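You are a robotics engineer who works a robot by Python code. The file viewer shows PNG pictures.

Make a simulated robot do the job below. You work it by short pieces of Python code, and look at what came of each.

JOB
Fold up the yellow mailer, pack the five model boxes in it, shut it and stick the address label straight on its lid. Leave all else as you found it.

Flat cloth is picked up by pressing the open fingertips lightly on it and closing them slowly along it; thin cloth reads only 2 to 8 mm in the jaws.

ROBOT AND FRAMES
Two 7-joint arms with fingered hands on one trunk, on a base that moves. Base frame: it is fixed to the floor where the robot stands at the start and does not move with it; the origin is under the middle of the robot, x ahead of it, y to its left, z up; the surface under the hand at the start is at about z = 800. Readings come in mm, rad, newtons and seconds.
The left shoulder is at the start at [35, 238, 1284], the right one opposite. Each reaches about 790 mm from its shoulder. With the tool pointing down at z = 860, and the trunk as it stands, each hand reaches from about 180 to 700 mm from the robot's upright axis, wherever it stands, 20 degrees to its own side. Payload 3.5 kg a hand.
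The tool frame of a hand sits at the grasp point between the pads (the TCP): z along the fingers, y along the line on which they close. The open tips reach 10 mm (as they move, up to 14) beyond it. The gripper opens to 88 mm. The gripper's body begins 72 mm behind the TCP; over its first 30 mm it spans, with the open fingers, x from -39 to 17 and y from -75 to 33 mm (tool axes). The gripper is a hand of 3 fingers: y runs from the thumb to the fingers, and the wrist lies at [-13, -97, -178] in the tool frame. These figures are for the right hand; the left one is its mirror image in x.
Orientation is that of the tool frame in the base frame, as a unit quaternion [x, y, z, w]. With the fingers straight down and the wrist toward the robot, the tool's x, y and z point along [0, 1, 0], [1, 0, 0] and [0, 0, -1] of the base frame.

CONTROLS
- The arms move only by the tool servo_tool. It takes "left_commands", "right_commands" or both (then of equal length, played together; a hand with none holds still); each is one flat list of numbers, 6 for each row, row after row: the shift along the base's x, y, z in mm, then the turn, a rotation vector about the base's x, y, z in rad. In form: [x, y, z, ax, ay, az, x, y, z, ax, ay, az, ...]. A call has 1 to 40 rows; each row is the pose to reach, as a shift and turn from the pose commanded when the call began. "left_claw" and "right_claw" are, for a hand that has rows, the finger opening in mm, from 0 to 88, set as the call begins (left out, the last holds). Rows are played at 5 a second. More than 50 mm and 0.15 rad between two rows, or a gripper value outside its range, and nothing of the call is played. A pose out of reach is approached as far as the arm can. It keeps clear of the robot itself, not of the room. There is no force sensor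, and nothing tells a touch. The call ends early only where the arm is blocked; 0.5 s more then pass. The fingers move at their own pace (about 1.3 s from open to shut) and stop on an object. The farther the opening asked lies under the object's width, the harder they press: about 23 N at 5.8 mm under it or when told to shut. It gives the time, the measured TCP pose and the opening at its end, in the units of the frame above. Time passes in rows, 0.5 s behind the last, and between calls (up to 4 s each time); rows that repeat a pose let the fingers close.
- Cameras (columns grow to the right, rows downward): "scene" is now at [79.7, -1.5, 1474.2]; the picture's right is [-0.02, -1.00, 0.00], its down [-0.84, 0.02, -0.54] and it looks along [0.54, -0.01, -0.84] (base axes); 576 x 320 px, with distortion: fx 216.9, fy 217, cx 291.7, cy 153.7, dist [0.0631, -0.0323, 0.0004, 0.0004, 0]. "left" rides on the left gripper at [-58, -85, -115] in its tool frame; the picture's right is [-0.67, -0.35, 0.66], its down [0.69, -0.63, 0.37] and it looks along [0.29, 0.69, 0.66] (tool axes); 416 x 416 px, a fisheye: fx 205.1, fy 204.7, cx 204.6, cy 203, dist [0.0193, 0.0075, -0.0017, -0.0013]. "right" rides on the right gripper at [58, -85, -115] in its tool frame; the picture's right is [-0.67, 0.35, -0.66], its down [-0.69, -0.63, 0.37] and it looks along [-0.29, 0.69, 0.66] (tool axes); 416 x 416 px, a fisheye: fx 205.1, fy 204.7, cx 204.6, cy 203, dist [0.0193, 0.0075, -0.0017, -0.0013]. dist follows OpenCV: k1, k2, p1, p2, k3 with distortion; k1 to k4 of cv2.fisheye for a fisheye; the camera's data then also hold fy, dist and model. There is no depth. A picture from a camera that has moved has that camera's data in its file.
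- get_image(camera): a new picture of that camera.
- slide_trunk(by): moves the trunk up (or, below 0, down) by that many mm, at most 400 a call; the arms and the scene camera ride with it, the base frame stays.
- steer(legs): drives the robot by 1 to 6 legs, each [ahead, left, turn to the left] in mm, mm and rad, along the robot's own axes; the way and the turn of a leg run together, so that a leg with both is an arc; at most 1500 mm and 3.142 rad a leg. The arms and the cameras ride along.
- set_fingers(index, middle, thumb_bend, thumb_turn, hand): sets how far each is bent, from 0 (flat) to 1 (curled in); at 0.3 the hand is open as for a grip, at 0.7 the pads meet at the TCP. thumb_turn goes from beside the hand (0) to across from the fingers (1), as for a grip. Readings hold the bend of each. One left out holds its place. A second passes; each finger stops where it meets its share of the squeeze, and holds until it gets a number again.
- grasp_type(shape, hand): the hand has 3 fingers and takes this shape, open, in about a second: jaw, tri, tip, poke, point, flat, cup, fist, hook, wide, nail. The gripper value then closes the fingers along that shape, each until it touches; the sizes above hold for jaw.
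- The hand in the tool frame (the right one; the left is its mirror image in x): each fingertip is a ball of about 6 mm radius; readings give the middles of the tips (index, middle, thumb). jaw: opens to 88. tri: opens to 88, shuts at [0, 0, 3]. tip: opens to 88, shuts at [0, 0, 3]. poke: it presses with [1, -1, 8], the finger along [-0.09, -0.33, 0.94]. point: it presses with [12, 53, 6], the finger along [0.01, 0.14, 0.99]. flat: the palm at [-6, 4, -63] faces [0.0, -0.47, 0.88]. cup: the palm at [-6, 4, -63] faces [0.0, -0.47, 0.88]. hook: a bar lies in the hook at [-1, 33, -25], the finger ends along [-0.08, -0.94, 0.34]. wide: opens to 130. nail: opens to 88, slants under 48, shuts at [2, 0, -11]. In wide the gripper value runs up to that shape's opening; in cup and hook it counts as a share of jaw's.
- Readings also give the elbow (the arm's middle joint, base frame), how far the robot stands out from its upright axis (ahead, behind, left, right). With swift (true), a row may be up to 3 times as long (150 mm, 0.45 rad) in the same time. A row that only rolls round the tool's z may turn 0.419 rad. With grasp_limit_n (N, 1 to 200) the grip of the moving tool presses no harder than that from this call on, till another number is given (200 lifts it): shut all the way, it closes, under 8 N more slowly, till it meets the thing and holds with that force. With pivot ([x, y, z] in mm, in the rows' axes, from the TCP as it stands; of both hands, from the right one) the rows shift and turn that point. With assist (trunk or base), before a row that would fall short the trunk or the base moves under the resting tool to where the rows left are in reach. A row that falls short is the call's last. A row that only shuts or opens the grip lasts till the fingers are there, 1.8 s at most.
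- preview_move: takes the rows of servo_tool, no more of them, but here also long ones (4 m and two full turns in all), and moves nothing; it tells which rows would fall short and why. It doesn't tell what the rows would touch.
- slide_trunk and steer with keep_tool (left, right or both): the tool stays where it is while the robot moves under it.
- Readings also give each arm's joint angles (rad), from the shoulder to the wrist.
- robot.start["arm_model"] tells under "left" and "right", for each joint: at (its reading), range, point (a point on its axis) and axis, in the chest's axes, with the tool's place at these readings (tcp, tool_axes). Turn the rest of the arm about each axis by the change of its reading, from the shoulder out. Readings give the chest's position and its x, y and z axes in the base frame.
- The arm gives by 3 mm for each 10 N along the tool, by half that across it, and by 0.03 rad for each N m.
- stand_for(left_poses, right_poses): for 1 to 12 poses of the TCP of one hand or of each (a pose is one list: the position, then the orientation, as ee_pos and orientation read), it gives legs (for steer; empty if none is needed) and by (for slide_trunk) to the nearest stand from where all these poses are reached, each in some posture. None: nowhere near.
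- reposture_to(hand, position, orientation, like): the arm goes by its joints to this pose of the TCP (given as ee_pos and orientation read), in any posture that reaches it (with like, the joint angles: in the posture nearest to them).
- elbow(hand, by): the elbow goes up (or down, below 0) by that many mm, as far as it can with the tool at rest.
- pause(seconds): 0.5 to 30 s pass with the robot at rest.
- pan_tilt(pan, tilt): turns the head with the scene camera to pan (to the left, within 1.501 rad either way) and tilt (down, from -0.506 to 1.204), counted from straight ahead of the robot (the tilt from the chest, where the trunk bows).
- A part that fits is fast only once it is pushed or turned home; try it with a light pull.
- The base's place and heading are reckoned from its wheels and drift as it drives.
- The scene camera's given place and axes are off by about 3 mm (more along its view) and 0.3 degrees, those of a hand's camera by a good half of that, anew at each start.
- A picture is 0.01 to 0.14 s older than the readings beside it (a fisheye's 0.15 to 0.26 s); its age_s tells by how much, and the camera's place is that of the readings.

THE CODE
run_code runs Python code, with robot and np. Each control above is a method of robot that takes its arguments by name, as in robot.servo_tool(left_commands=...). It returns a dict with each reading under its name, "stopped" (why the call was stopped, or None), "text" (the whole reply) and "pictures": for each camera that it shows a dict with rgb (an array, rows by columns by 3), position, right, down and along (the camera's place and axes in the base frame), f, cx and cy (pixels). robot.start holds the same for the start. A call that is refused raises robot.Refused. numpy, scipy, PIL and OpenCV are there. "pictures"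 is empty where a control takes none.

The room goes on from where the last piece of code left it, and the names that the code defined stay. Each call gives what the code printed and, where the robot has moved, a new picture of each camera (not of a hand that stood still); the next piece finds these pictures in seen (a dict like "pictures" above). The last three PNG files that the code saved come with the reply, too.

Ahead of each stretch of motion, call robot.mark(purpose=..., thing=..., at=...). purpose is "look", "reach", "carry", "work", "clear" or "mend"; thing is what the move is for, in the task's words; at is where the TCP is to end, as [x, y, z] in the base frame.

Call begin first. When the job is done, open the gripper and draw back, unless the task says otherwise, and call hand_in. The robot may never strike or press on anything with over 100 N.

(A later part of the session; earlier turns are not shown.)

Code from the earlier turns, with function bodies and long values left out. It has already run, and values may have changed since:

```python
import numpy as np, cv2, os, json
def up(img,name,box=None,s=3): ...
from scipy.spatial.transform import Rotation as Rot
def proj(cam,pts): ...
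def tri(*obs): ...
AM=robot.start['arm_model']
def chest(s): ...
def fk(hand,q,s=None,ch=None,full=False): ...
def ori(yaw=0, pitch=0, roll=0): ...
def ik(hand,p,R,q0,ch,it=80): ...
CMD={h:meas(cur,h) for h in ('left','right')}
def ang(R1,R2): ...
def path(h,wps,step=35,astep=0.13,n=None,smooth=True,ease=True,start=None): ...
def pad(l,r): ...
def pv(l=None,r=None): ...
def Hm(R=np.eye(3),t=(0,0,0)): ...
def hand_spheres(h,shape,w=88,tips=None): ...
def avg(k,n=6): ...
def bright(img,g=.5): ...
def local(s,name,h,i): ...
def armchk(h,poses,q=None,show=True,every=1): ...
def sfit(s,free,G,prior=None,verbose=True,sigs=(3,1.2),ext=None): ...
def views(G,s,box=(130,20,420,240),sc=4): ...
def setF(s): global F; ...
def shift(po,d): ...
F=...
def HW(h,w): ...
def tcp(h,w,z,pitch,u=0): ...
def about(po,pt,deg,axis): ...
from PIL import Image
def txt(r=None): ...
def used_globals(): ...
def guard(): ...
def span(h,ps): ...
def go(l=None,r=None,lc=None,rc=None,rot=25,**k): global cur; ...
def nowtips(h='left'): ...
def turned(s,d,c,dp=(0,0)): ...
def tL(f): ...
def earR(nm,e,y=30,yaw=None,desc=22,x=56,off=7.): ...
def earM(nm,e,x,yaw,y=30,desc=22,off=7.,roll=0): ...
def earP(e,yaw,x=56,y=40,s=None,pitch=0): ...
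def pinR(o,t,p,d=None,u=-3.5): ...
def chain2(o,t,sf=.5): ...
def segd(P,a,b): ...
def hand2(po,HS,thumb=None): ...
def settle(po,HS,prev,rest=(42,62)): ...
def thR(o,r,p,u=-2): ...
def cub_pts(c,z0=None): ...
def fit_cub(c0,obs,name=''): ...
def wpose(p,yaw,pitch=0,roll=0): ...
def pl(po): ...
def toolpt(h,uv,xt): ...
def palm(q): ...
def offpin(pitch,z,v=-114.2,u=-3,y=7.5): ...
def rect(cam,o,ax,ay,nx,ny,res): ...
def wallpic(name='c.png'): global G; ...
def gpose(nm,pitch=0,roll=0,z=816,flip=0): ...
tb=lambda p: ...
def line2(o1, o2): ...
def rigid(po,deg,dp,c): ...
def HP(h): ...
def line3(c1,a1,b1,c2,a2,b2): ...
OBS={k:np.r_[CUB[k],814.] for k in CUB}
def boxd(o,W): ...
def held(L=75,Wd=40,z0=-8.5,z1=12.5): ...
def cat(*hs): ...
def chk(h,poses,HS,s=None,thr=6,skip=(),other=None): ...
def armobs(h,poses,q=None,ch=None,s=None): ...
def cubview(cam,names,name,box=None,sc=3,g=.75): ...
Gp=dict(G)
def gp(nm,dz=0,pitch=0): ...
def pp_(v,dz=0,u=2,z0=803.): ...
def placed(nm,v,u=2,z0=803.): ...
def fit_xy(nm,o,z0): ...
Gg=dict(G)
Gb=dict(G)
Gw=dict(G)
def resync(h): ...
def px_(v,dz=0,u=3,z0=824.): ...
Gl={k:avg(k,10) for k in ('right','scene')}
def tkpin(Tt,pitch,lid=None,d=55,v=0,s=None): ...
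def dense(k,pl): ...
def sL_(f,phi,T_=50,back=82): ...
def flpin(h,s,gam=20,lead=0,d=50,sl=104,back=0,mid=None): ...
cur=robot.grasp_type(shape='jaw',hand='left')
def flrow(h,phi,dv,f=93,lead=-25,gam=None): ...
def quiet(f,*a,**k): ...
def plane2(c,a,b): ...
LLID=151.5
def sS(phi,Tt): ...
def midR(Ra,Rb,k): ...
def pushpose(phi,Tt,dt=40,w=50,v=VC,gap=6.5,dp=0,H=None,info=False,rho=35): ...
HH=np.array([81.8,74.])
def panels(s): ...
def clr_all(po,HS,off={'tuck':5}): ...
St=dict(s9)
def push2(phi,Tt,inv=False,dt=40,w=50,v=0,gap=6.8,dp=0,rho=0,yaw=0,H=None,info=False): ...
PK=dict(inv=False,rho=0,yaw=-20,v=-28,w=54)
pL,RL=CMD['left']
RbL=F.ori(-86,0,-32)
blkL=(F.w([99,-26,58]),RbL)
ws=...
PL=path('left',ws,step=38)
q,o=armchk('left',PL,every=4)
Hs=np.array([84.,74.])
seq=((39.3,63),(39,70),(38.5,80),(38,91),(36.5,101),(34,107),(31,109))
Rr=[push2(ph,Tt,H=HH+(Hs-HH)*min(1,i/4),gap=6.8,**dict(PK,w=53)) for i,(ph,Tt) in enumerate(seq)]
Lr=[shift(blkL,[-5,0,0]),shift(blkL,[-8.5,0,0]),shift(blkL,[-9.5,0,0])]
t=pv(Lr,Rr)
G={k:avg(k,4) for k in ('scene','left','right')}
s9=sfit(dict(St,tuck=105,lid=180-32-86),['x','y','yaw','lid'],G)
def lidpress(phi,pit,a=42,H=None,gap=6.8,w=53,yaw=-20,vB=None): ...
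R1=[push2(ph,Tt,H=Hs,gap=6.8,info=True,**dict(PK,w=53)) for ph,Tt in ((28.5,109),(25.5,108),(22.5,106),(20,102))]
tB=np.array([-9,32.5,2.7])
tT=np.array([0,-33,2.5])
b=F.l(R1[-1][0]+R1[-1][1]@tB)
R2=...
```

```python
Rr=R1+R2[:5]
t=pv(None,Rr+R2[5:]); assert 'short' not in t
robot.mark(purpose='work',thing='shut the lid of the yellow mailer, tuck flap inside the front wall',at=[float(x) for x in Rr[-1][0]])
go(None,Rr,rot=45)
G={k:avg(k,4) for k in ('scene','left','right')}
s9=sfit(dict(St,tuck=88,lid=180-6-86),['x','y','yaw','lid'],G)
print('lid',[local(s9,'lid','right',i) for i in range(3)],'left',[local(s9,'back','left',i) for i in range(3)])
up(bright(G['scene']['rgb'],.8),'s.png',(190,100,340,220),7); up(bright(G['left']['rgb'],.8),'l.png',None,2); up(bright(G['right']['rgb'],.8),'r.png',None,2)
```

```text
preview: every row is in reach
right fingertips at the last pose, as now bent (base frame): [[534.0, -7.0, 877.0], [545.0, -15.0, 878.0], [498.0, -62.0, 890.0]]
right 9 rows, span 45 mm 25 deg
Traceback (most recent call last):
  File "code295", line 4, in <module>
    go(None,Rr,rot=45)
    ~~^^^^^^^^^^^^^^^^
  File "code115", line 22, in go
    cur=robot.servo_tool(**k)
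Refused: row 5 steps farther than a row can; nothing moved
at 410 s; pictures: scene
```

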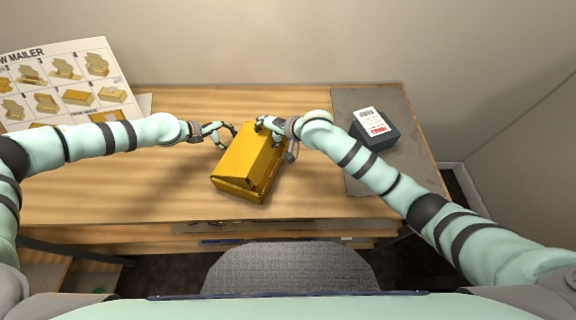

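```python
R2=[lidpress(ph,pit,a=a,H=Hs-[k,0],vB=b[1]) for ph,pit,a,k in ((18.3,29,35,.5),(16,22.5,34,1),(13,15.5,34,1.5),(10,9,34,2),(7,2.5,34,2),(4,-3.5,34,2),(1.5,-7,34,2),(-1,-9,34,2))]
for po in R2: print('thumb',F.l(po[0]+po[1]@tT).round(1),'mid',F.l(po[0]+po[1]@tB).round(1))
Rr=R1+R2[:6]
robot.mark(purpose='work',thing='shut the lid of the yellow mailer, tuck flap inside the front wall',at=[float(x) for x in Rr[-1][0]])
go(None,Rr,rot=45)
G={k:avg(k,4) for k in ('scene','left','right')}
s9=sfit(dict(St,tuck=88,lid=180-6-86),['x','y','yaw','lid'],G)
print('lid',[local(s9,'lid','right',i) for i in range(3)],'left',[local(s9,'back','left',i) for i in range(3)])
up(bright(G['scene']['rgb'],.8),'s.png',(190,100,340,220),7); up(bright(G['left']['rgb'],.8),'l.png',None,2); up(bright(G['right']['rgb'],.8),'r.png',None,2)
```

```text
thumb [-76.2 -28.   88.9] mid [-25.  -58.9 117. ]
thumb [-82.2 -28.   90.7] mid [-28.1 -58.9 112.9]
thumb [-86.9 -28.   91.6] mid [-30.5 -58.9 107.1]
thumb [-90.3 -28.   92.2] mid [-32.5 -58.9 101.1]
thumb [-92.2 -28.   92.7] mid [-33.8 -58.9  95.1]
thumb [-93.1 -28.   92.7] mid [-34.7 -58.9  89. ]
thumb [-93.3 -28.   91.2] mid [-35.3 -58.9  83.9]
thumb [-93.3 -28.   88.1] mid [-35.6 -58.9  78.7]
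right 10 rows, span 45 mm 26 deg
left t 412.8 tcp [ 92.8 -24.5  58.3] err [3.3 1.5 0.3] rot [0.001 0.004 0.   ] w 50.6 tips [[88.4, -55.5, 58.3], [101.4, -55.0, 51.1], [89.1, 6.1, 56.3]] elbow [270.4, 341.7, 1176.3]
right t 412.8 tcp [-62.7 -37.7  92.8] err [-0.7  1.5 -0.6] rot [-0.002  0.001  0.004] w 52.6 tips [[-29.9, -44.2, 88.0], [-37.6, -57.1, 88.1], [-94.5, -26.2, 92.2]] elbow [324.0, -353.5, 1033.7]
{'x': 497.7, 'y': 34.5, 'yaw': 73.2, 'lid': 91.6} cost 541.4
lid [array([110.8, -45.6,  -9. ]), array([118.5, -58.5,  -8.8]), array([175.6, -27.8, -10.5])] left [array([ 57.6, -56.6,  -9.1]), array([ 51.3, -56.1, -22.5]), array([55.6,  5. , -9.7])]
at 413 s; pictures: scene, right, left, s.png, l.png, r.png
```

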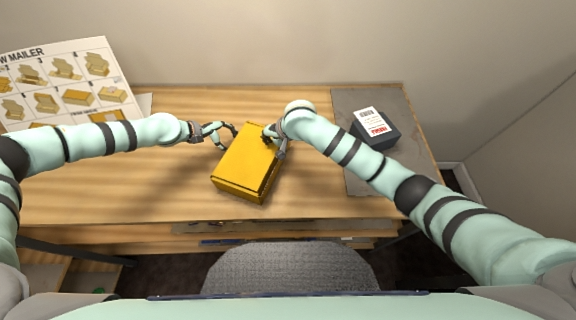

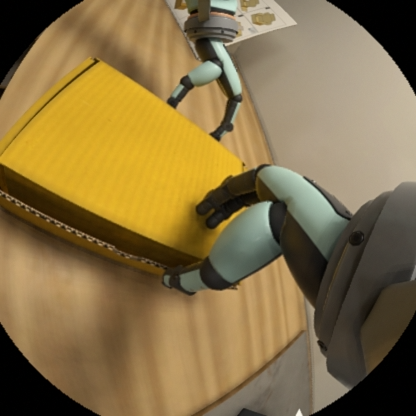

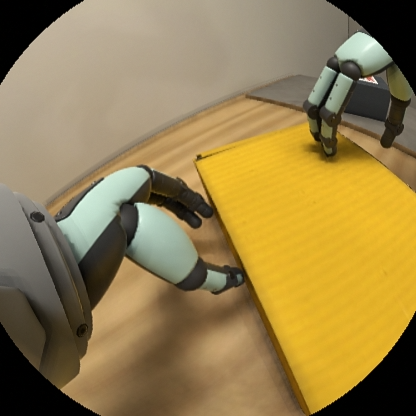

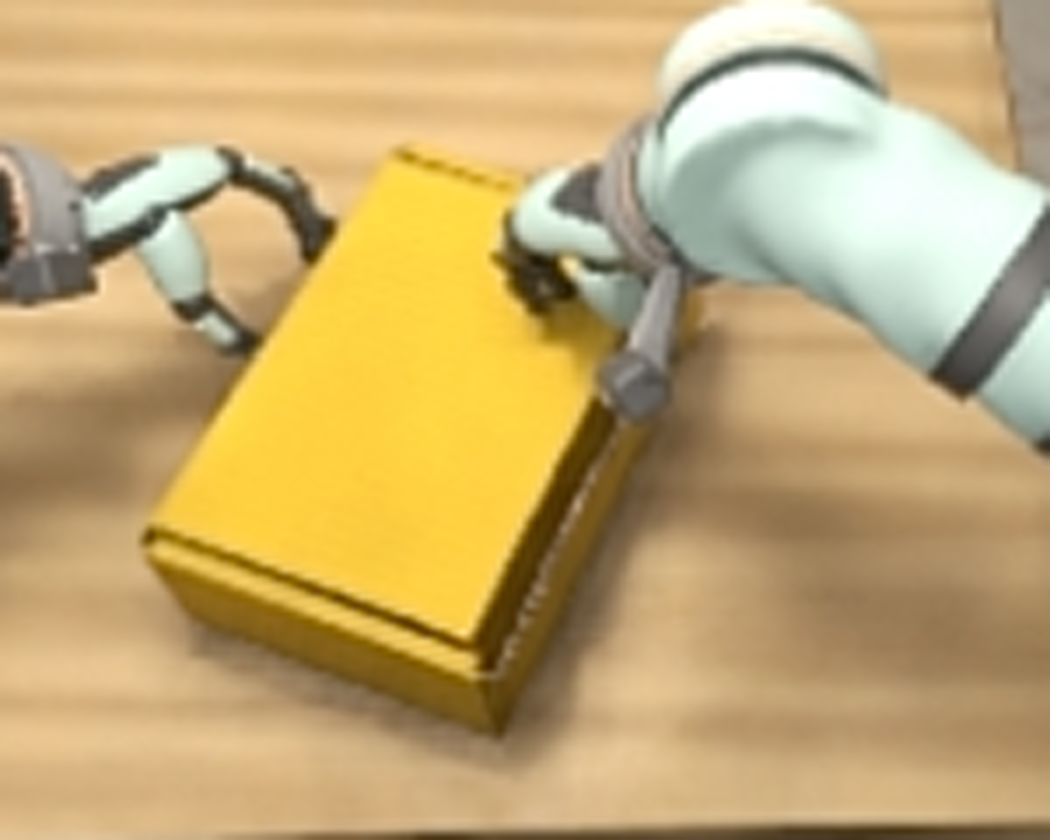

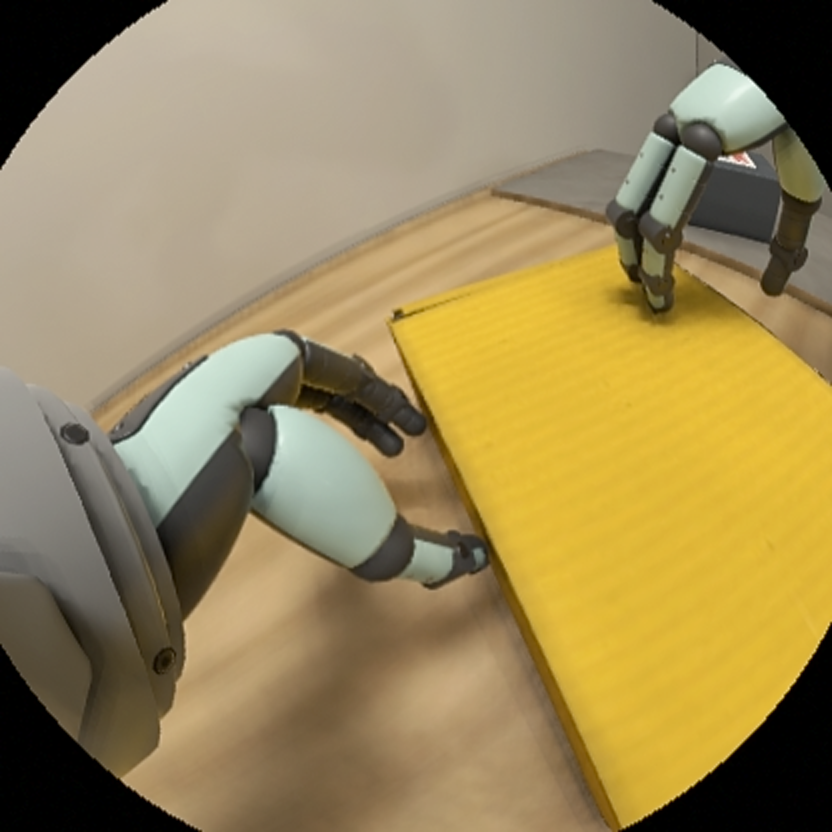

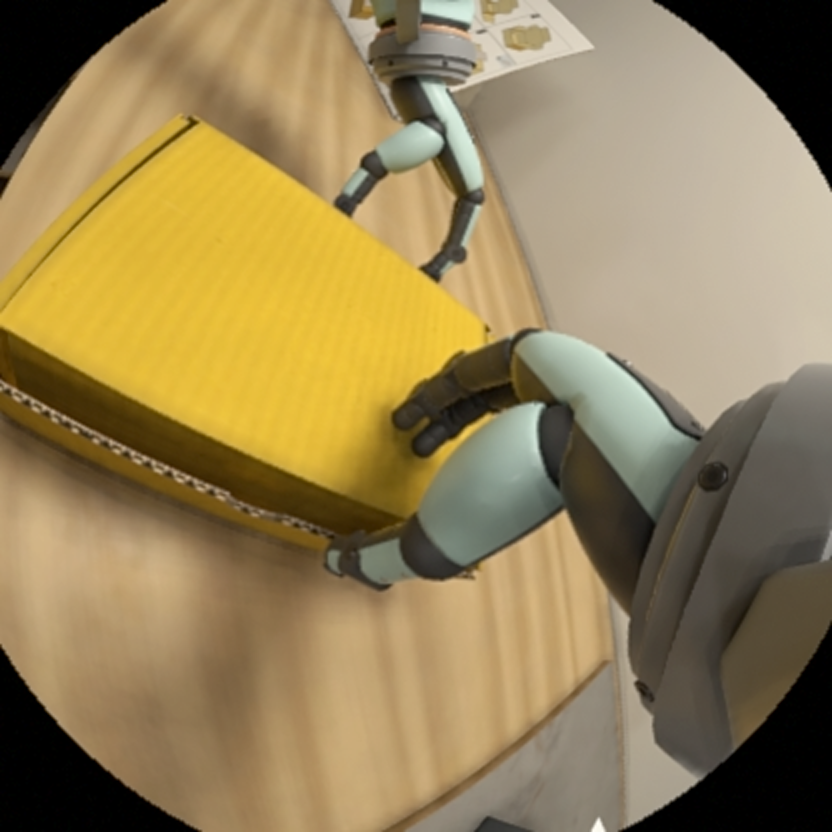

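```python
Rr=[lidpress(ph,pit,a=34,H=Hs-[2,0],vB=b[1]) for ph,pit in ((1.5,-7),(-.7,-9),(-2,-10.5))]
robot.mark(purpose='work',thing='press the lid of the yellow mailer home',at=[float(x) for x in Rr[-1][0]])
go(None,Rr)
print(cur['right_fingertips'])
G={k:avg(k,4) for k in ('scene','left','right')}
up(bright(G['scene']['rgb'],.8),'s.png',(190,100,340,220),7); up(bright(G['left']['rgb'],.8),'l.png',None,2); up(bright(G['right']['rgb'],.8),'r.png',None,2)
```

```text
right 3 rows, span 9 mm 7 deg
left t 413.9 tcp [ 89.8 -25.   59. ] err [0.3 1.  1. ] rot [0.001 0.004 0.   ] w 50.6 tips [[85.5, -55.9, 59.0], [98.4, -55.5, 51.8], [85.8, 6.7, 56.3]] elbow [270.4, 341.7, 1176.3]
right t 413.9 tcp [-60.9 -36.5  87.7] err [1.3 2.8 3.3] rot [-0.001 -0.005  0.002] w 54.1 tips [[-28.9, -43.0, 79.1], [-33.1, -56.4, 80.3], [-92.5, -24.9, 90.8]] elbow [342.4, -341.3, 1052.2]
[[5.1, 33.3, 2.8], [-9.0, 33.7, 2.4], [0.1, -33.7, 2.5]]
at 414 s; pictures: scene, right, s.png, l.png, r.png
```

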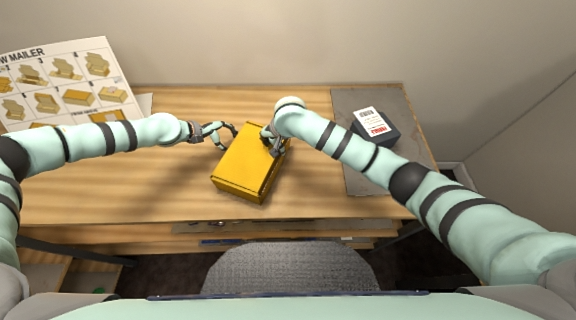

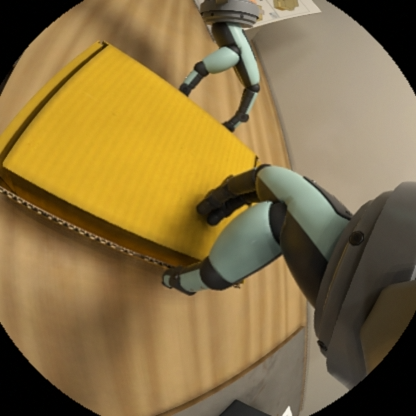

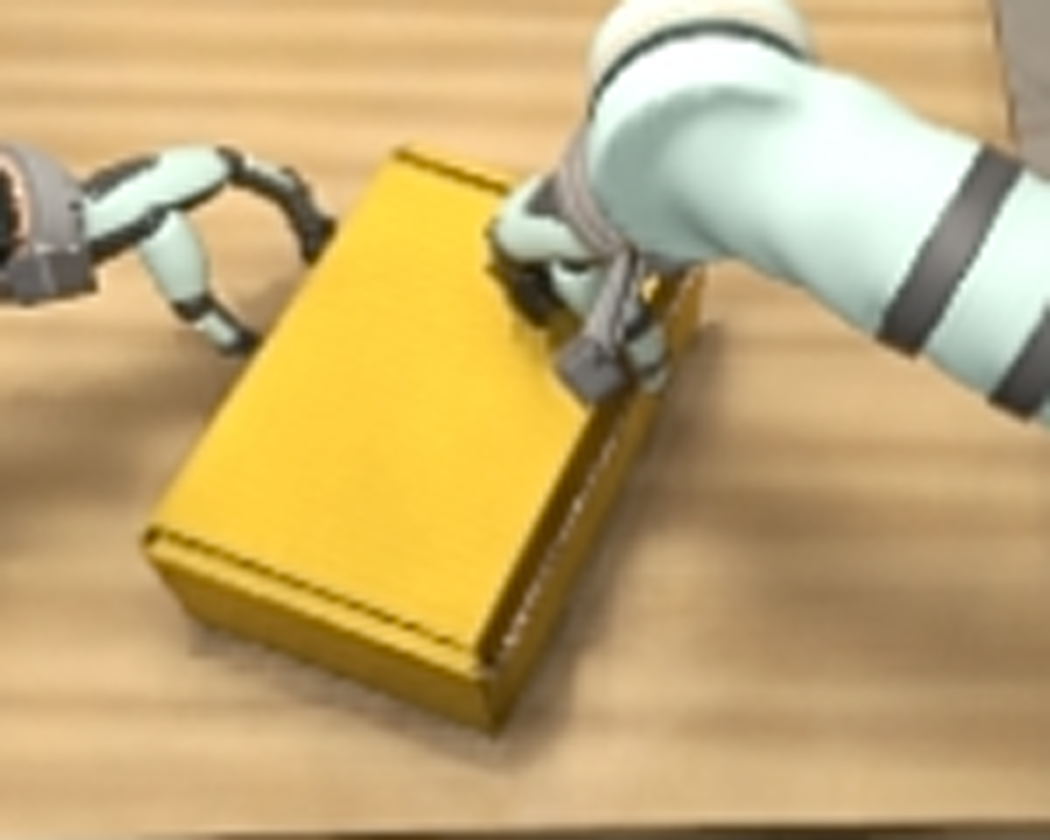

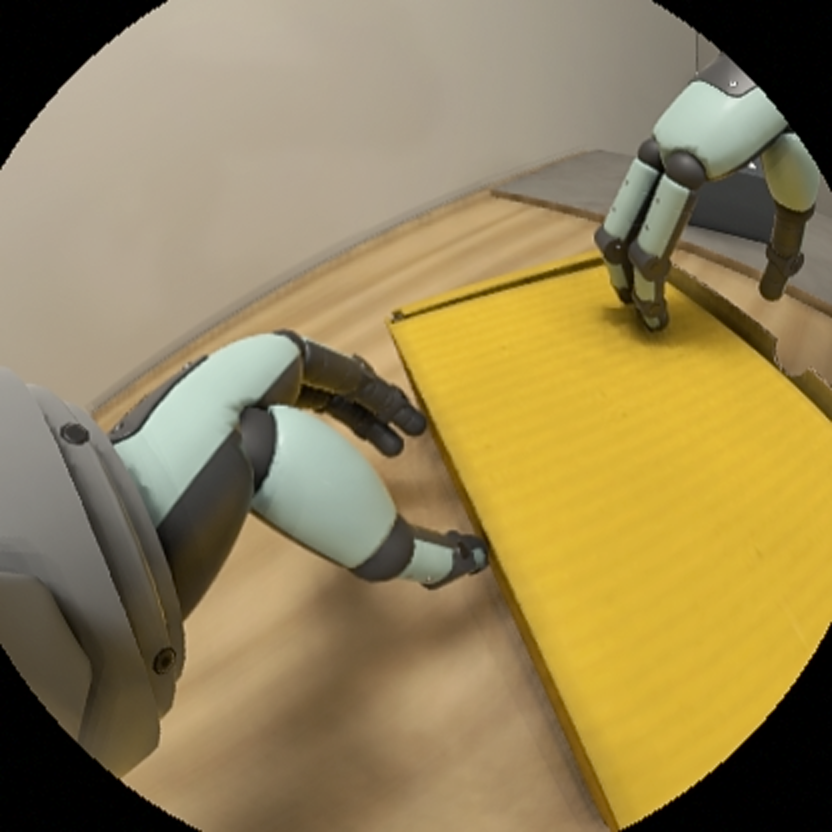

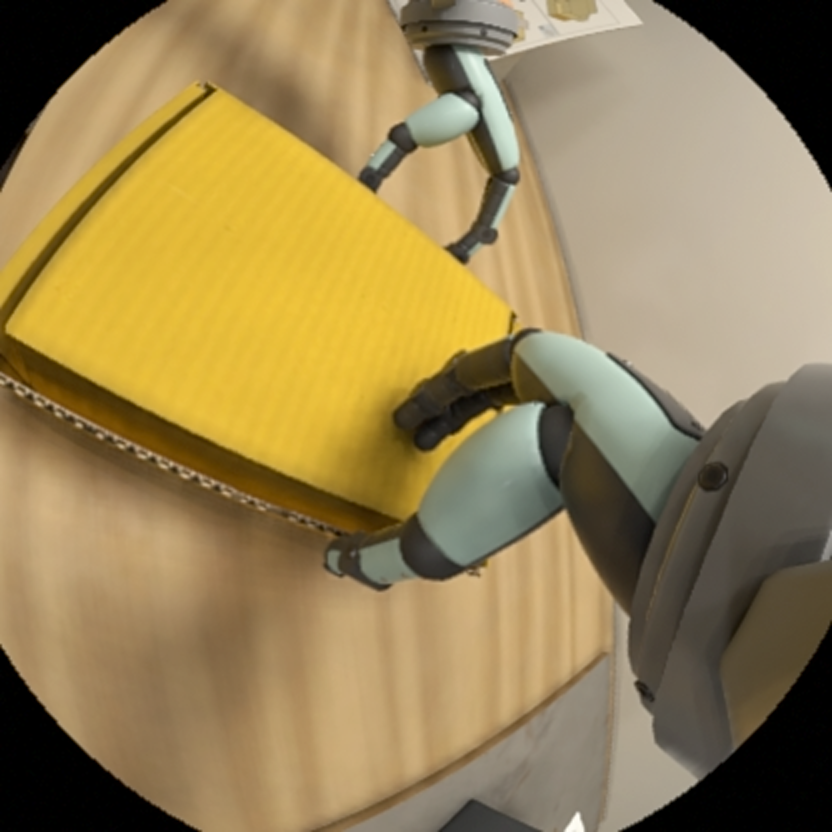

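```python
print(OBS)
for nm in ('Gp','Gg','Gb','Gb2','Gw','Gs','Gl'):
    g=globals()[nm]; print(nm,{k:np.round(v['position']).tolist() for k,v in g.items()} if 'rgb' not in g else np.round(g['position']))
tiles=[]
for nm in ('Gp','Gg','Gb','Gb2','Gw','Gs','Gl'):
    g=globals()[nm]
    for k,c in (g.items() if 'rgb' not in g else [('c',g)]):
        if c['model']!='fisheye': continue
        uv=proj(c,np.array([650,-345,880.])); dist=np.linalg.norm(c['position']-[650,-345,880])
        if np.hypot(*(uv-205))<200 and dist<420:
            r=int(24000/dist); im=cv2.getRectSubPix(bright(c['rgb'],.65),(2*r,2*r),tuple(map(float,uv))); im=cv2.resize(im,(440,440),interpolation=cv2.INTER_CUBIC)
            cv2.putText(im,nm+k,(5,20),0,.7,(255,255,0),2); tiles.append(im)
while len(tiles)%3: tiles.append(np.zeros_like(tiles[0]))
Image.fromarray(np.vstack([np.hstack(tiles[i:i+3]) for i in range(0,len(tiles),3)])).save('t.png')
```

```text
{'disp': array([ 622. , -362. ,   25.4,  109. ,  116. ,   75. ,  814. ]), 'label': array([ 650., -347.,   26.,  118.,   78.,    2.,  888.]), 'mat': array([ 657. , -405. ,    5.3,  475. ,  316. ,   14. ,  800. ])}
Gp {'scene': [151.0, -113.0, 1443.0], 'right': [471.0, -478.0, 988.0], 'left': [355.0, 358.0, 1098.0]}
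Gg {'scene': [151.0, -113.0, 1442.0], 'right': [382.0, -458.0, 943.0]}
Gb {'scene': [151.0, -113.0, 1443.0], 'right': [593.0, -465.0, 981.0]}
Gb2 {'right': [596.0, -461.0, 943.0]}
Gw {'scene': [151.0, -112.0, 1443.0], 'right': [626.0, -387.0, 1031.0]}
Gs {'scene': [260.0, -103.0, 1216.0], 'right': [624.0, -385.0, 1033.0]}
Gl {'right': [573.0, -320.0, 1055.0], 'scene': [149.0, -113.0, 1450.0]}
at 414 s; pictures: t.png
```

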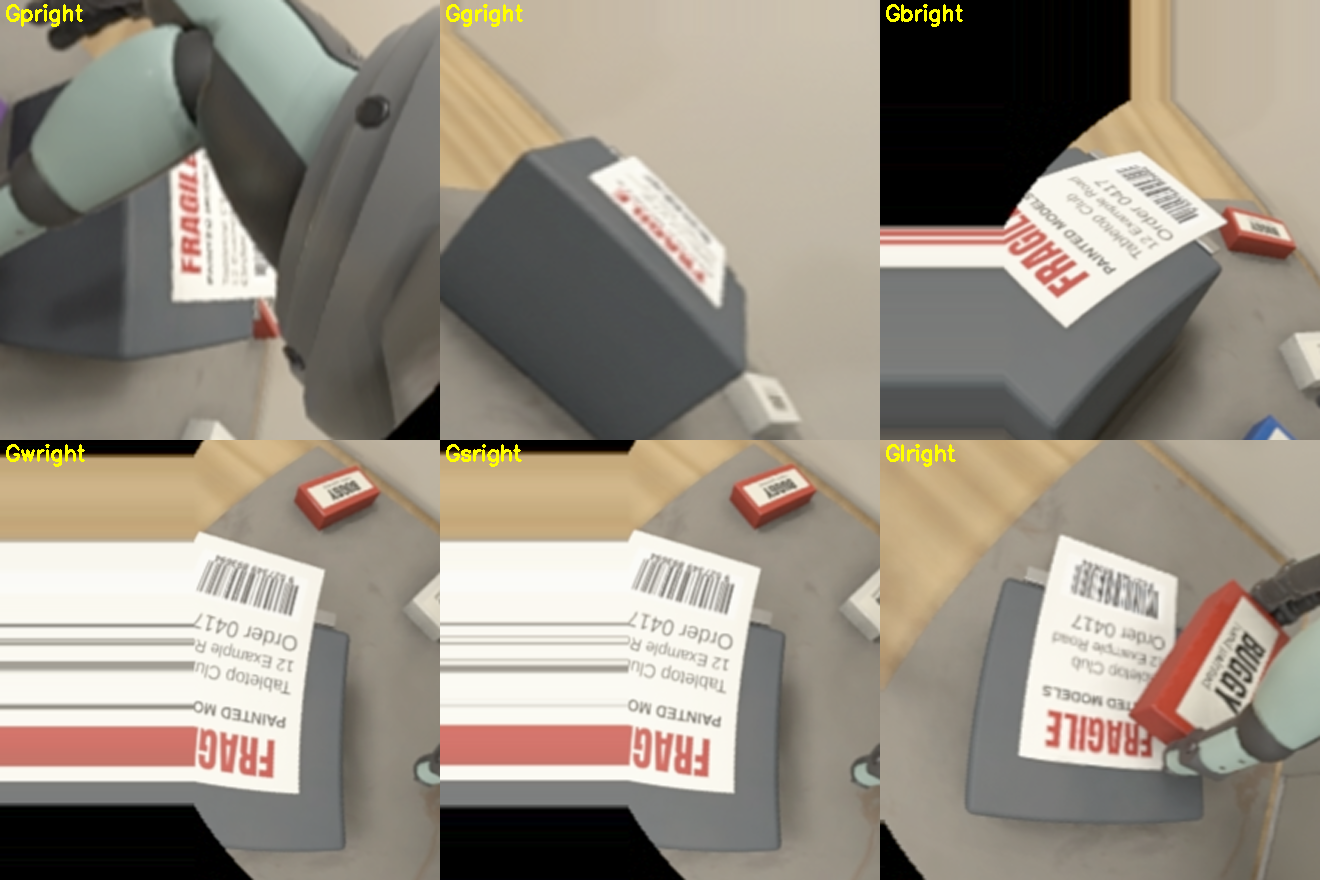

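```python
def tilepx(c,ox,oy):
    uv=proj(c,np.array([650,-345,880.])); r=int(24000/np.linalg.norm(c['position']-[650,-345,880])); k=2*r/440
    return lambda a,b:(c,np.array([uv[0]+(a-ox-219.5)*k,uv[1]+(b-oy-219.5)*k]))
tb,tw,tl,tg,tp=tilepx(Gb['right'],880,0),tilepx(Gw['right'],0,440),tilepx(Gl['right'],880,440),tilepx(Gg['right'],440,0),tilepx(Gp['right'],0,0)
PT={}
for nm,o in (('farL',[tb(1142,151),tw(198,532),tl(1061,534)]),('farR',[tb(1227,222),tw(325,570),tl(1178,578)]),('nearR',[tb(1066,327),tw(299,793),tg(722,306),tp(172,301)]),('nearL',[tl(1018,756),tg(589,176)]),
             ('barR',[tb(1222,245),tw(336,612)]),('barL',[tl(1028,567),tb(1095,150)]),('bodyFR',[tb(1221,262),tw(348,633)]),('bodyNR',[tb(1052,418),tw(344,850),tg(745,368)]),('bodyNL',[tl(967,808),tg(524,153)]),('bodyFL',[tl(1003,580),tg(598,138)])):
    p,res=tri(*o); PT[nm]=p; print(nm,p.round(1),res)
```

```text
farL [ 689.3 -287.5  886.2] [0.7 1.6 1. ]
farR [ 721.2 -356.4  886.7] [1.5 1.8 1. ]
nearR [ 618.5 -405.7  886.4] [1.6 1.9 0.4 1.1]
nearL [ 586.3 -336.4  884.3] [0.4 0.4]
barR [ 702.8 -377.6  889.8] [1. 1.]
barL [ 660.5 -286.6  885.5] [1.2 1.2]
bodyFR [ 696.9 -388.7  889.4] [1.7 1.7]
bodyNR [ 603.4 -434.   884.8] [3.2 2.5 2. ]
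bodyNL [ 554.1 -328.8  881.1] [0.2 0.2]
bodyFL [ 649.8 -283.6  883.1] [2.5 2.5]
at 414 s; pictures: none, as the robot has not moved
```

```python
Rr=[shift(CMD['right'],d_) for d_ in ([0,0,5],[-2,0,13],[-5,0,24],[-8,0,34])]
Lr=[shift(CMD['left'],d_) for d_ in ([3,0,0],[10,0,4],[18,0,14],[22,0,26])]
robot.mark(purpose='clear',thing='lid of the yellow mailer',at=[float(x) for x in Rr[-1][0]])
go(Lr,Rr)
G={k:avg(k,4) for k in ('scene','left','right')}
s9=sfit(dict(St,tuck=85,lid=180-1-86),['x','y','yaw','lid'],G)
up(bright(G['scene']['rgb'],.8),'s.png',(190,100,340,220),7); up(bright(G['left']['rgb'],.8),'l.png',None,2); up(bright(G['right']['rgb'],.8),'r.png',None,2)
```

```text
left 4 rows, span 34 mm 0 deg
right 4 rows, span 35 mm 0 deg
left t 415.7 tcp [112.3 -25.1  84.8] err [0.8 0.9 0.8] rot [0.001 0.004 0.   ] w 50.6 tips [[107.9, -56.1, 84.8], [120.9, -55.7, 77.6], [108.3, 6.6, 82.1]] elbow [263.5, 351.1, 1191.6]
right t 415.7 tcp [-68.9 -37.2 118.5] err [1.3 2.1 0.1] rot [-0.001  0.005  0.001] w 55.0 tips [[-37.7, -43.6, 108.0], [-41.3, -57.2, 110.8], [-100.5, -25.6, 122.0]] elbow [350.4, -348.0, 1057.1]
{'x': 499.0, 'y': 34.2, 'yaw': 72.6, 'lid': 94.9} cost 599.5
at 416 s; pictures: scene, right, left, s.png, l.png, r.png
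```

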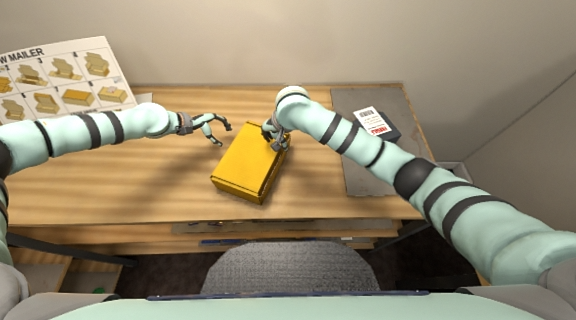

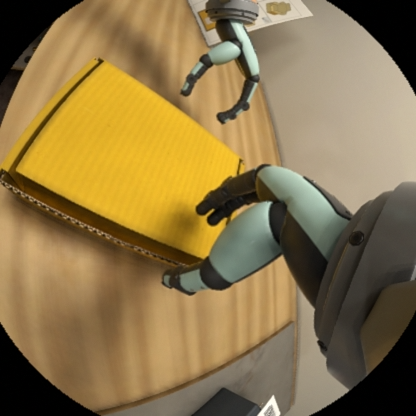

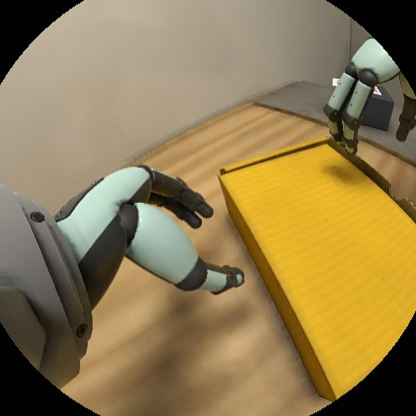

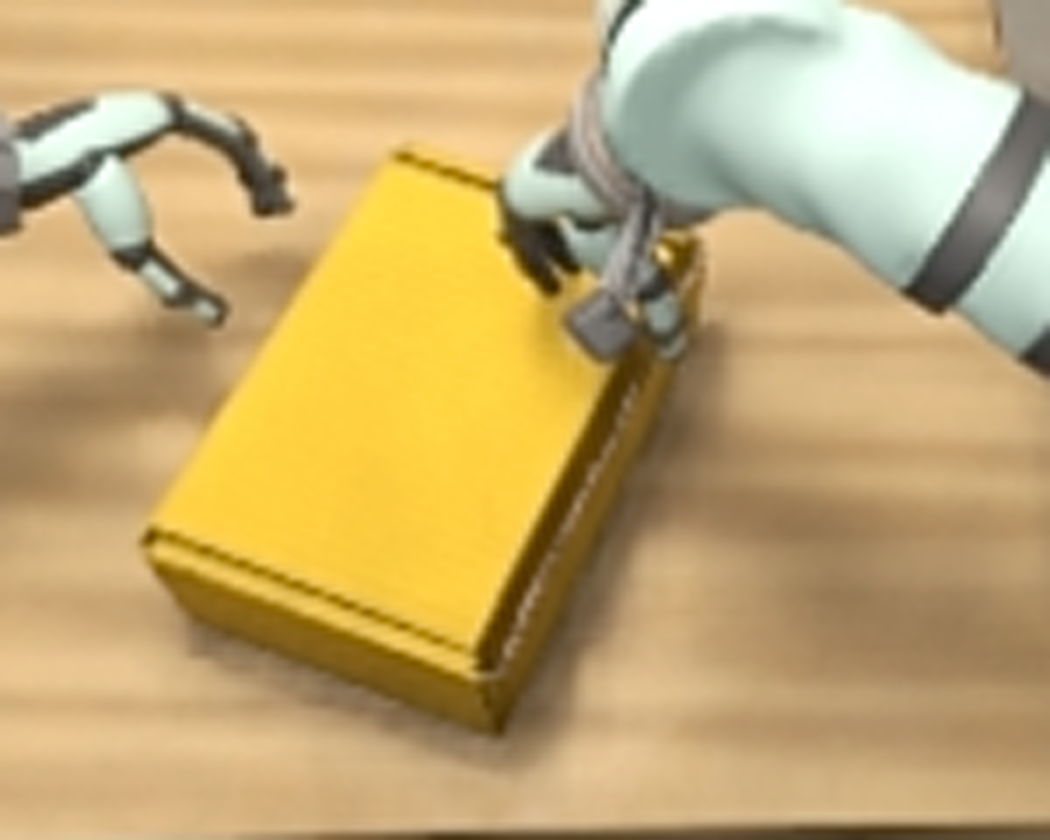

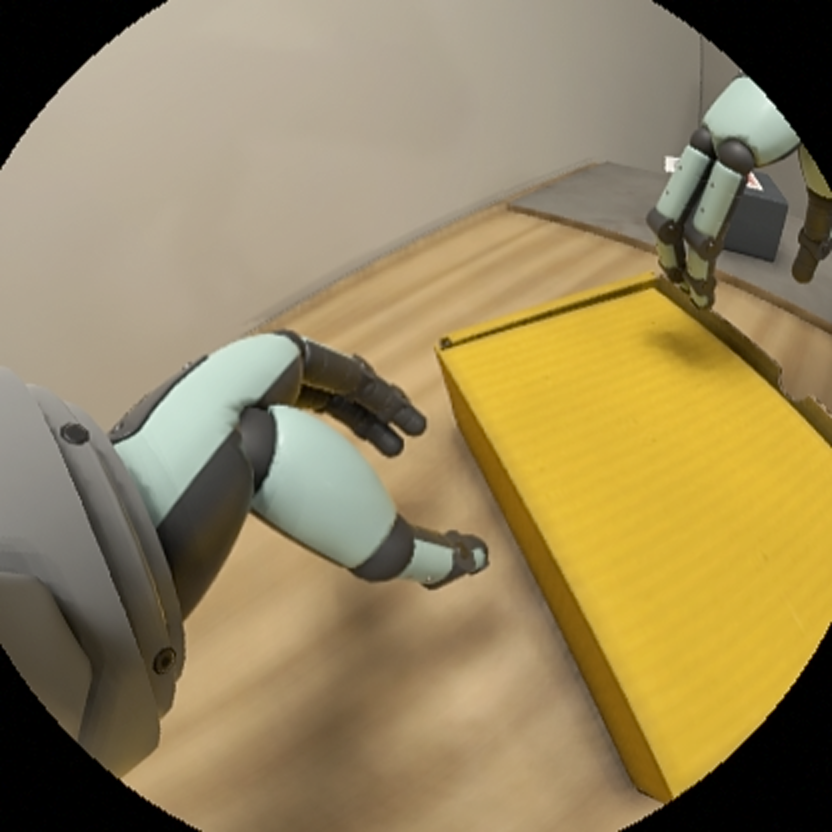

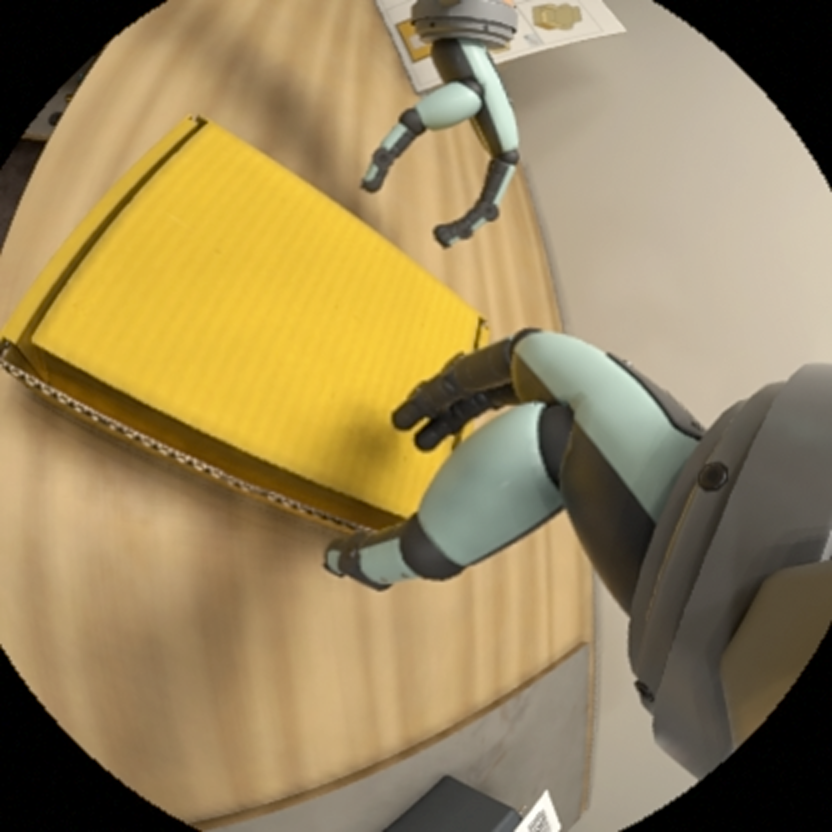

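```python
St=dict(s9,yaw=73.0); setF(St)
LC=np.array([653.8,-346.5,886.3]); LY=25.5
def Hl(c,yaw,tilt=0):  # label frame: x toward the barcode end; tilt>0 raises that end
    return Hm(Rot.from_euler('ZY',[yaw,-tilt],degrees=True).as_matrix(),c)
def gl(dl,eps=0,a=47.5,b_=23):
    z=np.array([-np.sin(np.radians(dl))*np.cos(np.radians(eps)),-np.cos(np.radians(dl))*np.cos(np.radians(eps)),-np.sin(np.radians(eps))]); y=np.array([0,0,-1.]); y=y-(y@z)*z; y/=np.linalg.norm(y)
    R=np.array([np.cross(y,z),y,z]).T; return Hm(R,np.array([a,b_,0])-R@np.array([1.,-.5,2.3]))
def toP(M): return (M[:3,3].copy(),M[:3,:3].copy())
def q7(po): return [float(x) for x in po[0]]+[float(x) for x in Rot.from_matrix(po[1]).as_quat()]
def onlid(tilt,dz=0,u0=6):
    t=np.radians(tilt); return Hl(F.w([u0-57+57*np.cos(t),0,75+dz+57*np.sin(t)]),St['yaw'],tilt)
for dl in (0,20,35):
    g_=gl(dl); pin=toP(Hl(LC,LY)@g_); pul=toP(Hl(LC+[25,12,30],LY)@g_); pla=toP(onlid(22)@g_)
    prs=[(F.w([-45,0,82]),F.ori(-40,25,0)),(F.w([50,0,82]),F.ori(-40,25,0))]
    r_=robot.stand_for(left_poses=[q7(p) for p in (pin,pul,pla)],right_poses=[q7(p) for p in prs]); print(dl,r_['text'][:400] if r_ else None,'wrist',(pin[0]+pin[1]@[13,-97,-178]).round(0))
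```

```text
0 legs: [[0.0, -75.0, 0.0]]
by: -100.0 wrist [ 598. -148.  983.]
20 legs: [[0.0, -150.0, 0.0]]
by: -200.0 wrist [ 658. -127.  983.]
35 legs: None
by: None wrist [ 705. -125.  983.]
at 416 s; pictures: scene
```

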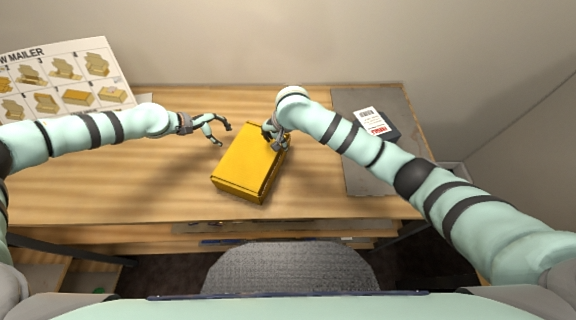

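```python
OBS['disp']=np.r_[(Hl(LC,LY)@[-31.5,0,0,1])[:2],LY,108,116,71.5,814]; OBS['bar']=np.r_[(Hl(LC,LY)@[27,1,0,1])[:2],LY,9.5,101,8,878]; OBS['label']=np.r_[LC[:2],LY,114,76,1,886]
prs=[(F.w([-50,20,82]),F.ori(-30,25,0)),(F.w([55,0,82]),F.ori(-30,25,0))]
for dl in (8,12,16):
    g_=gl(dl,b_=25); pin=toP(Hl(LC,LY)@g_); pul=toP(Hl(LC+[25,12,30],LY)@g_); pla=toP(onlid(25)@g_)
    r_=robot.stand_for(left_poses=[q7(p) for p in (pin,pul,pla)],right_poses=[q7(p) for p in prs]); print(dl,r_['text'].replace('\n',' '),'wrist',(pin[0]+pin[1]@[13,-97,-178]).round(0))
print(robot.start['chest position'],robot.start['chest axes'],robot.start['trunk travel left (down, up)'])
seenC=[]
for k,v in list(globals().items()):
    if isinstance(v,dict) and 'chest position' in v: seenC.append((k,v['chest position'],v['chest axes'][0],v['robot x, y, heading'],v['trunk travel left (down, up)']))
    if isinstance(v,tuple) and len(v)==2 and getattr(v[0],'shape',0)==(3,) and getattr(v[1],'shape',0)==(3,3) and k.lower().startswith('ch'): seenC.append((k,v[0].round(0),v[1][:,0].round(2)))
for x in seenC: print(x)
```

```text
8 legs: None by: None wrist [ 620. -135.  983.]
12 legs: [[-75.0, -75.0, 0.0]] by: -300.0 wrist [ 632. -131.  983.]
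16 legs: [[0.0, -150.0, 0.0]] by: -200.0 wrist [ 644. -128.  983.]
[-18.7, 0.1, 1276.7] [[0.9995, 0.0, -0.0318], [0.0, 1.0, 0.0], [0.0318, 0.0, 0.9995]] [-352.0, 103.0]
('st', [-18.7, 0.1, 1276.7], [0.9995, 0.0, -0.0318], [3.0, 0.8, 0.003], [-352.0, 103.0])
('ch', array([  11.,  128., 1047.]), array([ 0.99,  0.09, -0.03]))
('cur', [52.0, -118.8, 1256.0], [0.995, 0.0897, -0.0443], [66.8, -117.6, 0.092], [-332.0, 123.0])
at 416 s; pictures: scene
```

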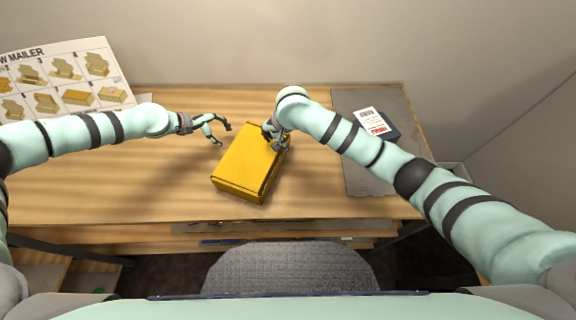

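```python
GL=gl(12,b_=25); pin=toP(Hl(LC,LY)@GL); pla=toP(onlid(25)@GL)
def HT(w): return hand_spheres('left','tip',w)
ch0=chest(cur); sv=160*np.array([np.sin(.092),-np.cos(.092),0])
preA=(pin[0]-pin[1][:,2]*75-sv+[-25,0,62],pin[1]); pL,RL=CMD['left']
PLa=path('left',[(pL+[10,-15,55],midR(RL,pin[1],.3)),preA],step=40); print(len(PLa),np.degrees(ang(RL,pin[1])).round(),preA[0].round())
RpR=F.ori(-90,4,30); waitR=(np.array([540,-440,960.])-sv,RpR); pR,RR=CMD['right']
PRa=path('right',[(pR+[-5,-70,25],midR(RR,RpR,.3)),waitR],step=40); print(len(PRa),np.degrees(ang(RR,RpR)).round())
La,Ra=pad(PLa,PRa)
chk('left',La,HW('left',50),St,thr=15,other=lambda i:(Ra[i],HW('right',54))); chk('right',Ra,HW('right',54),St,thr=15)
t=pv(PLa,PRa)
qL=armobs('left',PLa); qR=armobs('right',PRa)
for dz in (-200,-230):
    ch1=(ch0[0]+sv+[0,0,dz],ch0[1]); print('dz',dz)
    sA=(preA[0]+sv,preA[1]); up1=(pin[0]+[10,5,45],pin[1])
    P1=path('left',[(pin[0]-pin[1][:,2]*45,pin[1]),pin,up1,((up1[0]+pla[0])/2+[0,0,50],midR(pin[1],pla[1],.5)),pla],start=sA,step=30)
    q=qL
    for k in np.linspace(.1,1,10): q,e,_=ik('left',*sA,q,(ch0[0]+sv+[0,0,dz*k],ch0[1]))
    q=armobs('left',P1[:9],q=q,ch=ch1); q=armobs('left',P1[9:],q=q,ch=ch1)
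    sR_=(waitR[0]+sv,RpR); q=qR
    for k in np.linspace(.1,1,10): q,e,_=ik('right',*sR_,q,(ch0[0]+sv+[0,0,dz*k],ch0[1]))
    P2=path('right',[(F.w([-90,0,120]),RpR),(F.w([-50,0,84]),RpR),(F.w([58,0,84]),RpR)],start=sR_,step=30); q=armobs('right',P2,q=q,ch=ch1)
```

```text
17 117.0 [629. -69. 948.]
12 81.0
preview: every row is in reach
left fingertips at the last pose, as now bent (base frame): [[634.0, -70.0, 919.0], [621.0, -73.0, 918.0], [629.0, -71.0, 981.0]]
right fingertips at the last pose, as now bent (base frame): [[558.0, -285.0, 961.0], [554.0, -297.0, 954.0], [493.0, -268.0, 955.0]]
left arm {'table': (186, 1), 'err': (0, 17), 'near': (480, 3), 'far': (-537, 17), 'disp': (376, 17), 'label': (387, 17), 'lid': (121, 17), 'fL': (162, 1), 'fR': (130, 17), 'tuck': (184, 17)} end elbow [ 355.  230. 1178.] [ 1.23  0.58 -1.57  1.05  2.82 -0.7   1.83]
right arm {'table': (184, 5), 'err': (0, 12), 'near': (320, 12), 'far': (-449, 1), 'disp': (207, 2), 'label': (230, 1), 'lid': (204, 1), 'fL': (236, 1), 'fR': (222, 1), 'tuck': (204, 1)} end elbow [ 174. -493.  994.] [ 0.11  0.52 -0.25  2.19  0.68 -1.48  1.57]
dz -200
left arm {'table': (133, 4), 'err': (0, 9), 'near': (490, 9), 'far': (-548, 6), 'disp': (137, 5), 'label': (146, 5), 'lid': (70, 3), 'fL': (132, 3), 'fR': (72, 3), 'tuck': (72, 3)} end elbow [ 375.   78. 1140.] [ 1.75  0.77 -1.74  1.38  2.66 -0.56  2.4 ]
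left arm {'table': (177, 13), 'err': (-38, 13), 'near': (310, 13), 'far': (-462, 1), 'disp': (244, 1), 'label': (258, 1), 'lid': (134, 12), 'fL': (135, 12), 'fR': (150, 1), 'tuck': (149, 1)} end elbow [  71.  253. 1142.] [ 2.2   2.   -2.54  2.23  1.44 -0.33  2.97]
right arm {'table': (34, 8), 'err': (-29, 20), 'near': (258, 3), 'far': (-574, 20), 'disp': (133, 13), 'label': (163, 13), 'lid': (104, 19), 'fL': (105, 19), 'fR': (203, 20), 'tuck': (106, 18)} end elbow [ 323. -261. 1097.] [ 2.01 -0.37 -1.75  0.66  1.6  -1.27  2.67]
dz -230
left arm {'table': (133, 4), 'err': (0, 9), 'near': (490, 9), 'far': (-546, 6), 'disp': (137, 5), 'label': (146, 5), 'lid': (69, 3), 'fL': (123, 3), 'fR': (71, 3), 'tuck': (71, 3)} end elbow [ 370.   79. 1124.] [ 1.79  0.79 -1.72  1.38  2.66 -0.62  2.47]
left arm {'table': (171, 13), 'err': (-35, 13), 'near': (304, 13), 'far': (-462, 1), 'disp': (244, 1), 'label': (258, 1), 'lid': (130, 12), 'fL': (131, 12), 'fR': (150, 1), 'tuck': (149, 1)} end elbow [  56.  253. 1098.] [ 2.32  2.08 -2.53  2.26  1.52 -0.47  2.97]
right arm {'table': (27, 9), 'err': (-48, 7), 'near': (262, 3), 'far': (-574, 20), 'disp': (129, 14), 'label': (161, 14), 'lid': (103, 20), 'fL': (105, 20), 'fR': (211, 18), 'tuck': (106, 18)} end elbow [ 321. -260. 1070.] [ 2.01 -0.37 -1.57  0.66  1.52 -1.35  2.6 ]
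at 416 s; pictures: scene
```

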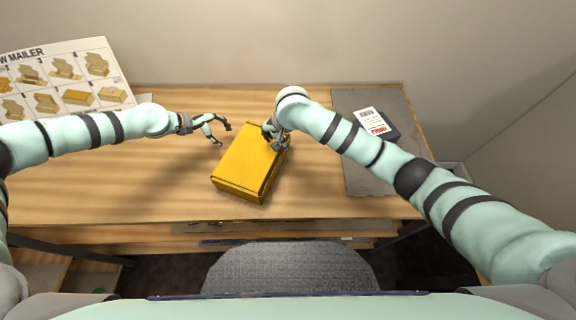

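```python
def ik2(hand,p,R,q0,ch,it=60):
    q=np.array(q0,float); lo,hi=np.array(AM[hand]['range']).T
    for k in range(it):
        p_,R_,pts,ax=fk(hand,q,ch=ch,full=True); e=np.r_[p-p_,200*Rot.from_matrix(R@R_.T).as_rotvec()]
        J=np.array([np.r_[np.cross(a,p_-c),200*a] for a,c in zip(ax,pts)]).T; n=np.linalg.norm(e)
        if n>60: e=e*60/n
        Ji=J.T@np.linalg.inv(J@J.T+30*np.eye(6)); g=np.exp(-(q-lo)/.25)-np.exp(-(hi-q)/.25)
        dq=Ji@e+(.15*(np.eye(7)-Ji@J)@g if k<12 else 0); q=np.clip(q+dq,lo+.02,hi-.02)
        if n<.3 and k>=12: break
    p_,R_,pts,ax=fk(hand,q,ch=ch,full=True); return q,np.linalg.norm(np.r_[p-p_,200*Rot.from_matrix(R@R_.T).as_rotvec()]),pts
def run2(h,P,q,ch,tag=''):
    lo,hi=np.array(AM[h]['range']).T; E=[];M=[];D=[]
    for po in P:
        q,e,pts=ik2(h,*po,q,ch); E.append(e); M.append(np.minimum(q-lo,hi-q).min()); D.append(np.linalg.norm(pts[5]-pts[1]))
    print(tag,h,'err %.0f margin %.2f reach %.0f..%.0f'%(max(E),min(M),min(D),max(D)),'elbow',pts[3].round(0),q.round(2)); return q
def rollL(G_,ang_):  # tilt the thumb toward the red end about the pinch point
    c=G_[:3,3]+G_[:3,:3]@np.array([0,0,2.5]); Ry=Rot.from_euler('y',-ang_,degrees=True).as_matrix(); return Hm(Ry@G_[:3,:3],c+Ry@(G_[:3,3]-c))
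GL=gl(3,b_=25); pin=toP(Hl(LC,LY)@rollL(GL,18)); pla=toP(onlid(25)@GL); print('wrist',(pin[0]+pin[1]@[13,-97,-178]).round(0))
print(robot.stand_for(left_poses=[q7(pin),q7((pin[0]+[0,0,45],pin[1]))])['text'])
preA=(np.array([620,-90,965.]),pin[1]); PLa=path('left',[(pL+[10,-15,55],midR(RL,pin[1],.3)),preA],step=40)
qL=run2('left',PLa,np.array(cur['left_joint angles']),ch0,'A')
for dz in (-160,-200):
    ch1=(ch0[0]+[0,0,dz],ch0[1]); q=qL
    for k in np.linspace(.1,1,10): q,e,_=ik2('left',*preA,q,(ch0[0]+[0,0,dz*k],ch0[1]))
    up1=(pin[0]+[0,0,45],pin[1])
    q=run2('left',path('left',[(pin[0]-pin[1][:,2]*45,pin[1]),pin],start=preA,step=30),q,ch1,f'{dz} pinch')
    q=run2('left',path('left',[up1,((up1[0]+pla[0])/2+[0,0,50],midR(pin[1],pla[1],.5)),pla],start=pin,step=30),q,ch1,f'{dz} place')
    q=run2('right',[(F.w([u,0,84]),RpR) for u in (-50,0,58)],qR,ch1,f'{dz} press')
q=run2('left',[pla],qL,ch0,'high place'); q=run2('right',[(F.w([u,0,84]),RpR) for u in (-50,0,58)],qR,ch0,'high press')
```

```text
wrist [ 579. -154.  977.]
legs: [[0.0, -75.0, 0.0]]
by: -200.0
A left err 0 margin 0.53 reach 468..482 elbow [ 371.  224. 1242.] [ 1.47  0.62 -1.96  1.43  2.08  0.11  2.29]
-160 pinch left err 0 margin 0.36 reach 440..578 elbow [ 371.   25. 1060.] [ 1.57 -0.04 -1.67  0.59  2.23 -0.38  2.45]
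-160 place left err 67 margin 0.02 reach 244..575 elbow [ 315.  296. 1211.] [ 1.86  1.01 -2.27  2.49  2.83  1.52  1.32]
-160 press right err 0 margin 0.24 reach 370..465 elbow [ 328. -229.  913.] [ 0.92 -0.16 -0.83  1.52  0.53 -2.    2.36]
-200 pinch left err 0 margin 0.43 reach 436..570 elbow [ 379.   35. 1058.] [ 1.69  0.03 -1.76  0.71  2.28 -0.36  2.55]
-200 place left err 97 margin 0.02 reach 242..568 elbow [ 305.  222. 1264.] [ 2.27  0.83 -2.55  2.49  2.84  1.35  1.71]
-200 press right err 0 margin 0.22 reach 363..460 elbow [ 341. -221.  892.] [ 1.   -0.16 -0.78  1.55  0.65 -2.13  2.4 ]
high place left err 0 margin 0.23 reach 342..342 elbow [ 355.  259. 1236.] [ 1.44  0.71 -2.34  2.1   2.51  1.61  1.46]
high press right err 0 margin 0.21 reach 433..518 elbow [ 279. -238. 1026.] [ 0.69 -0.19 -0.94  1.2   0.08 -1.45  2.26]
at 416 s; pictures: scene
```

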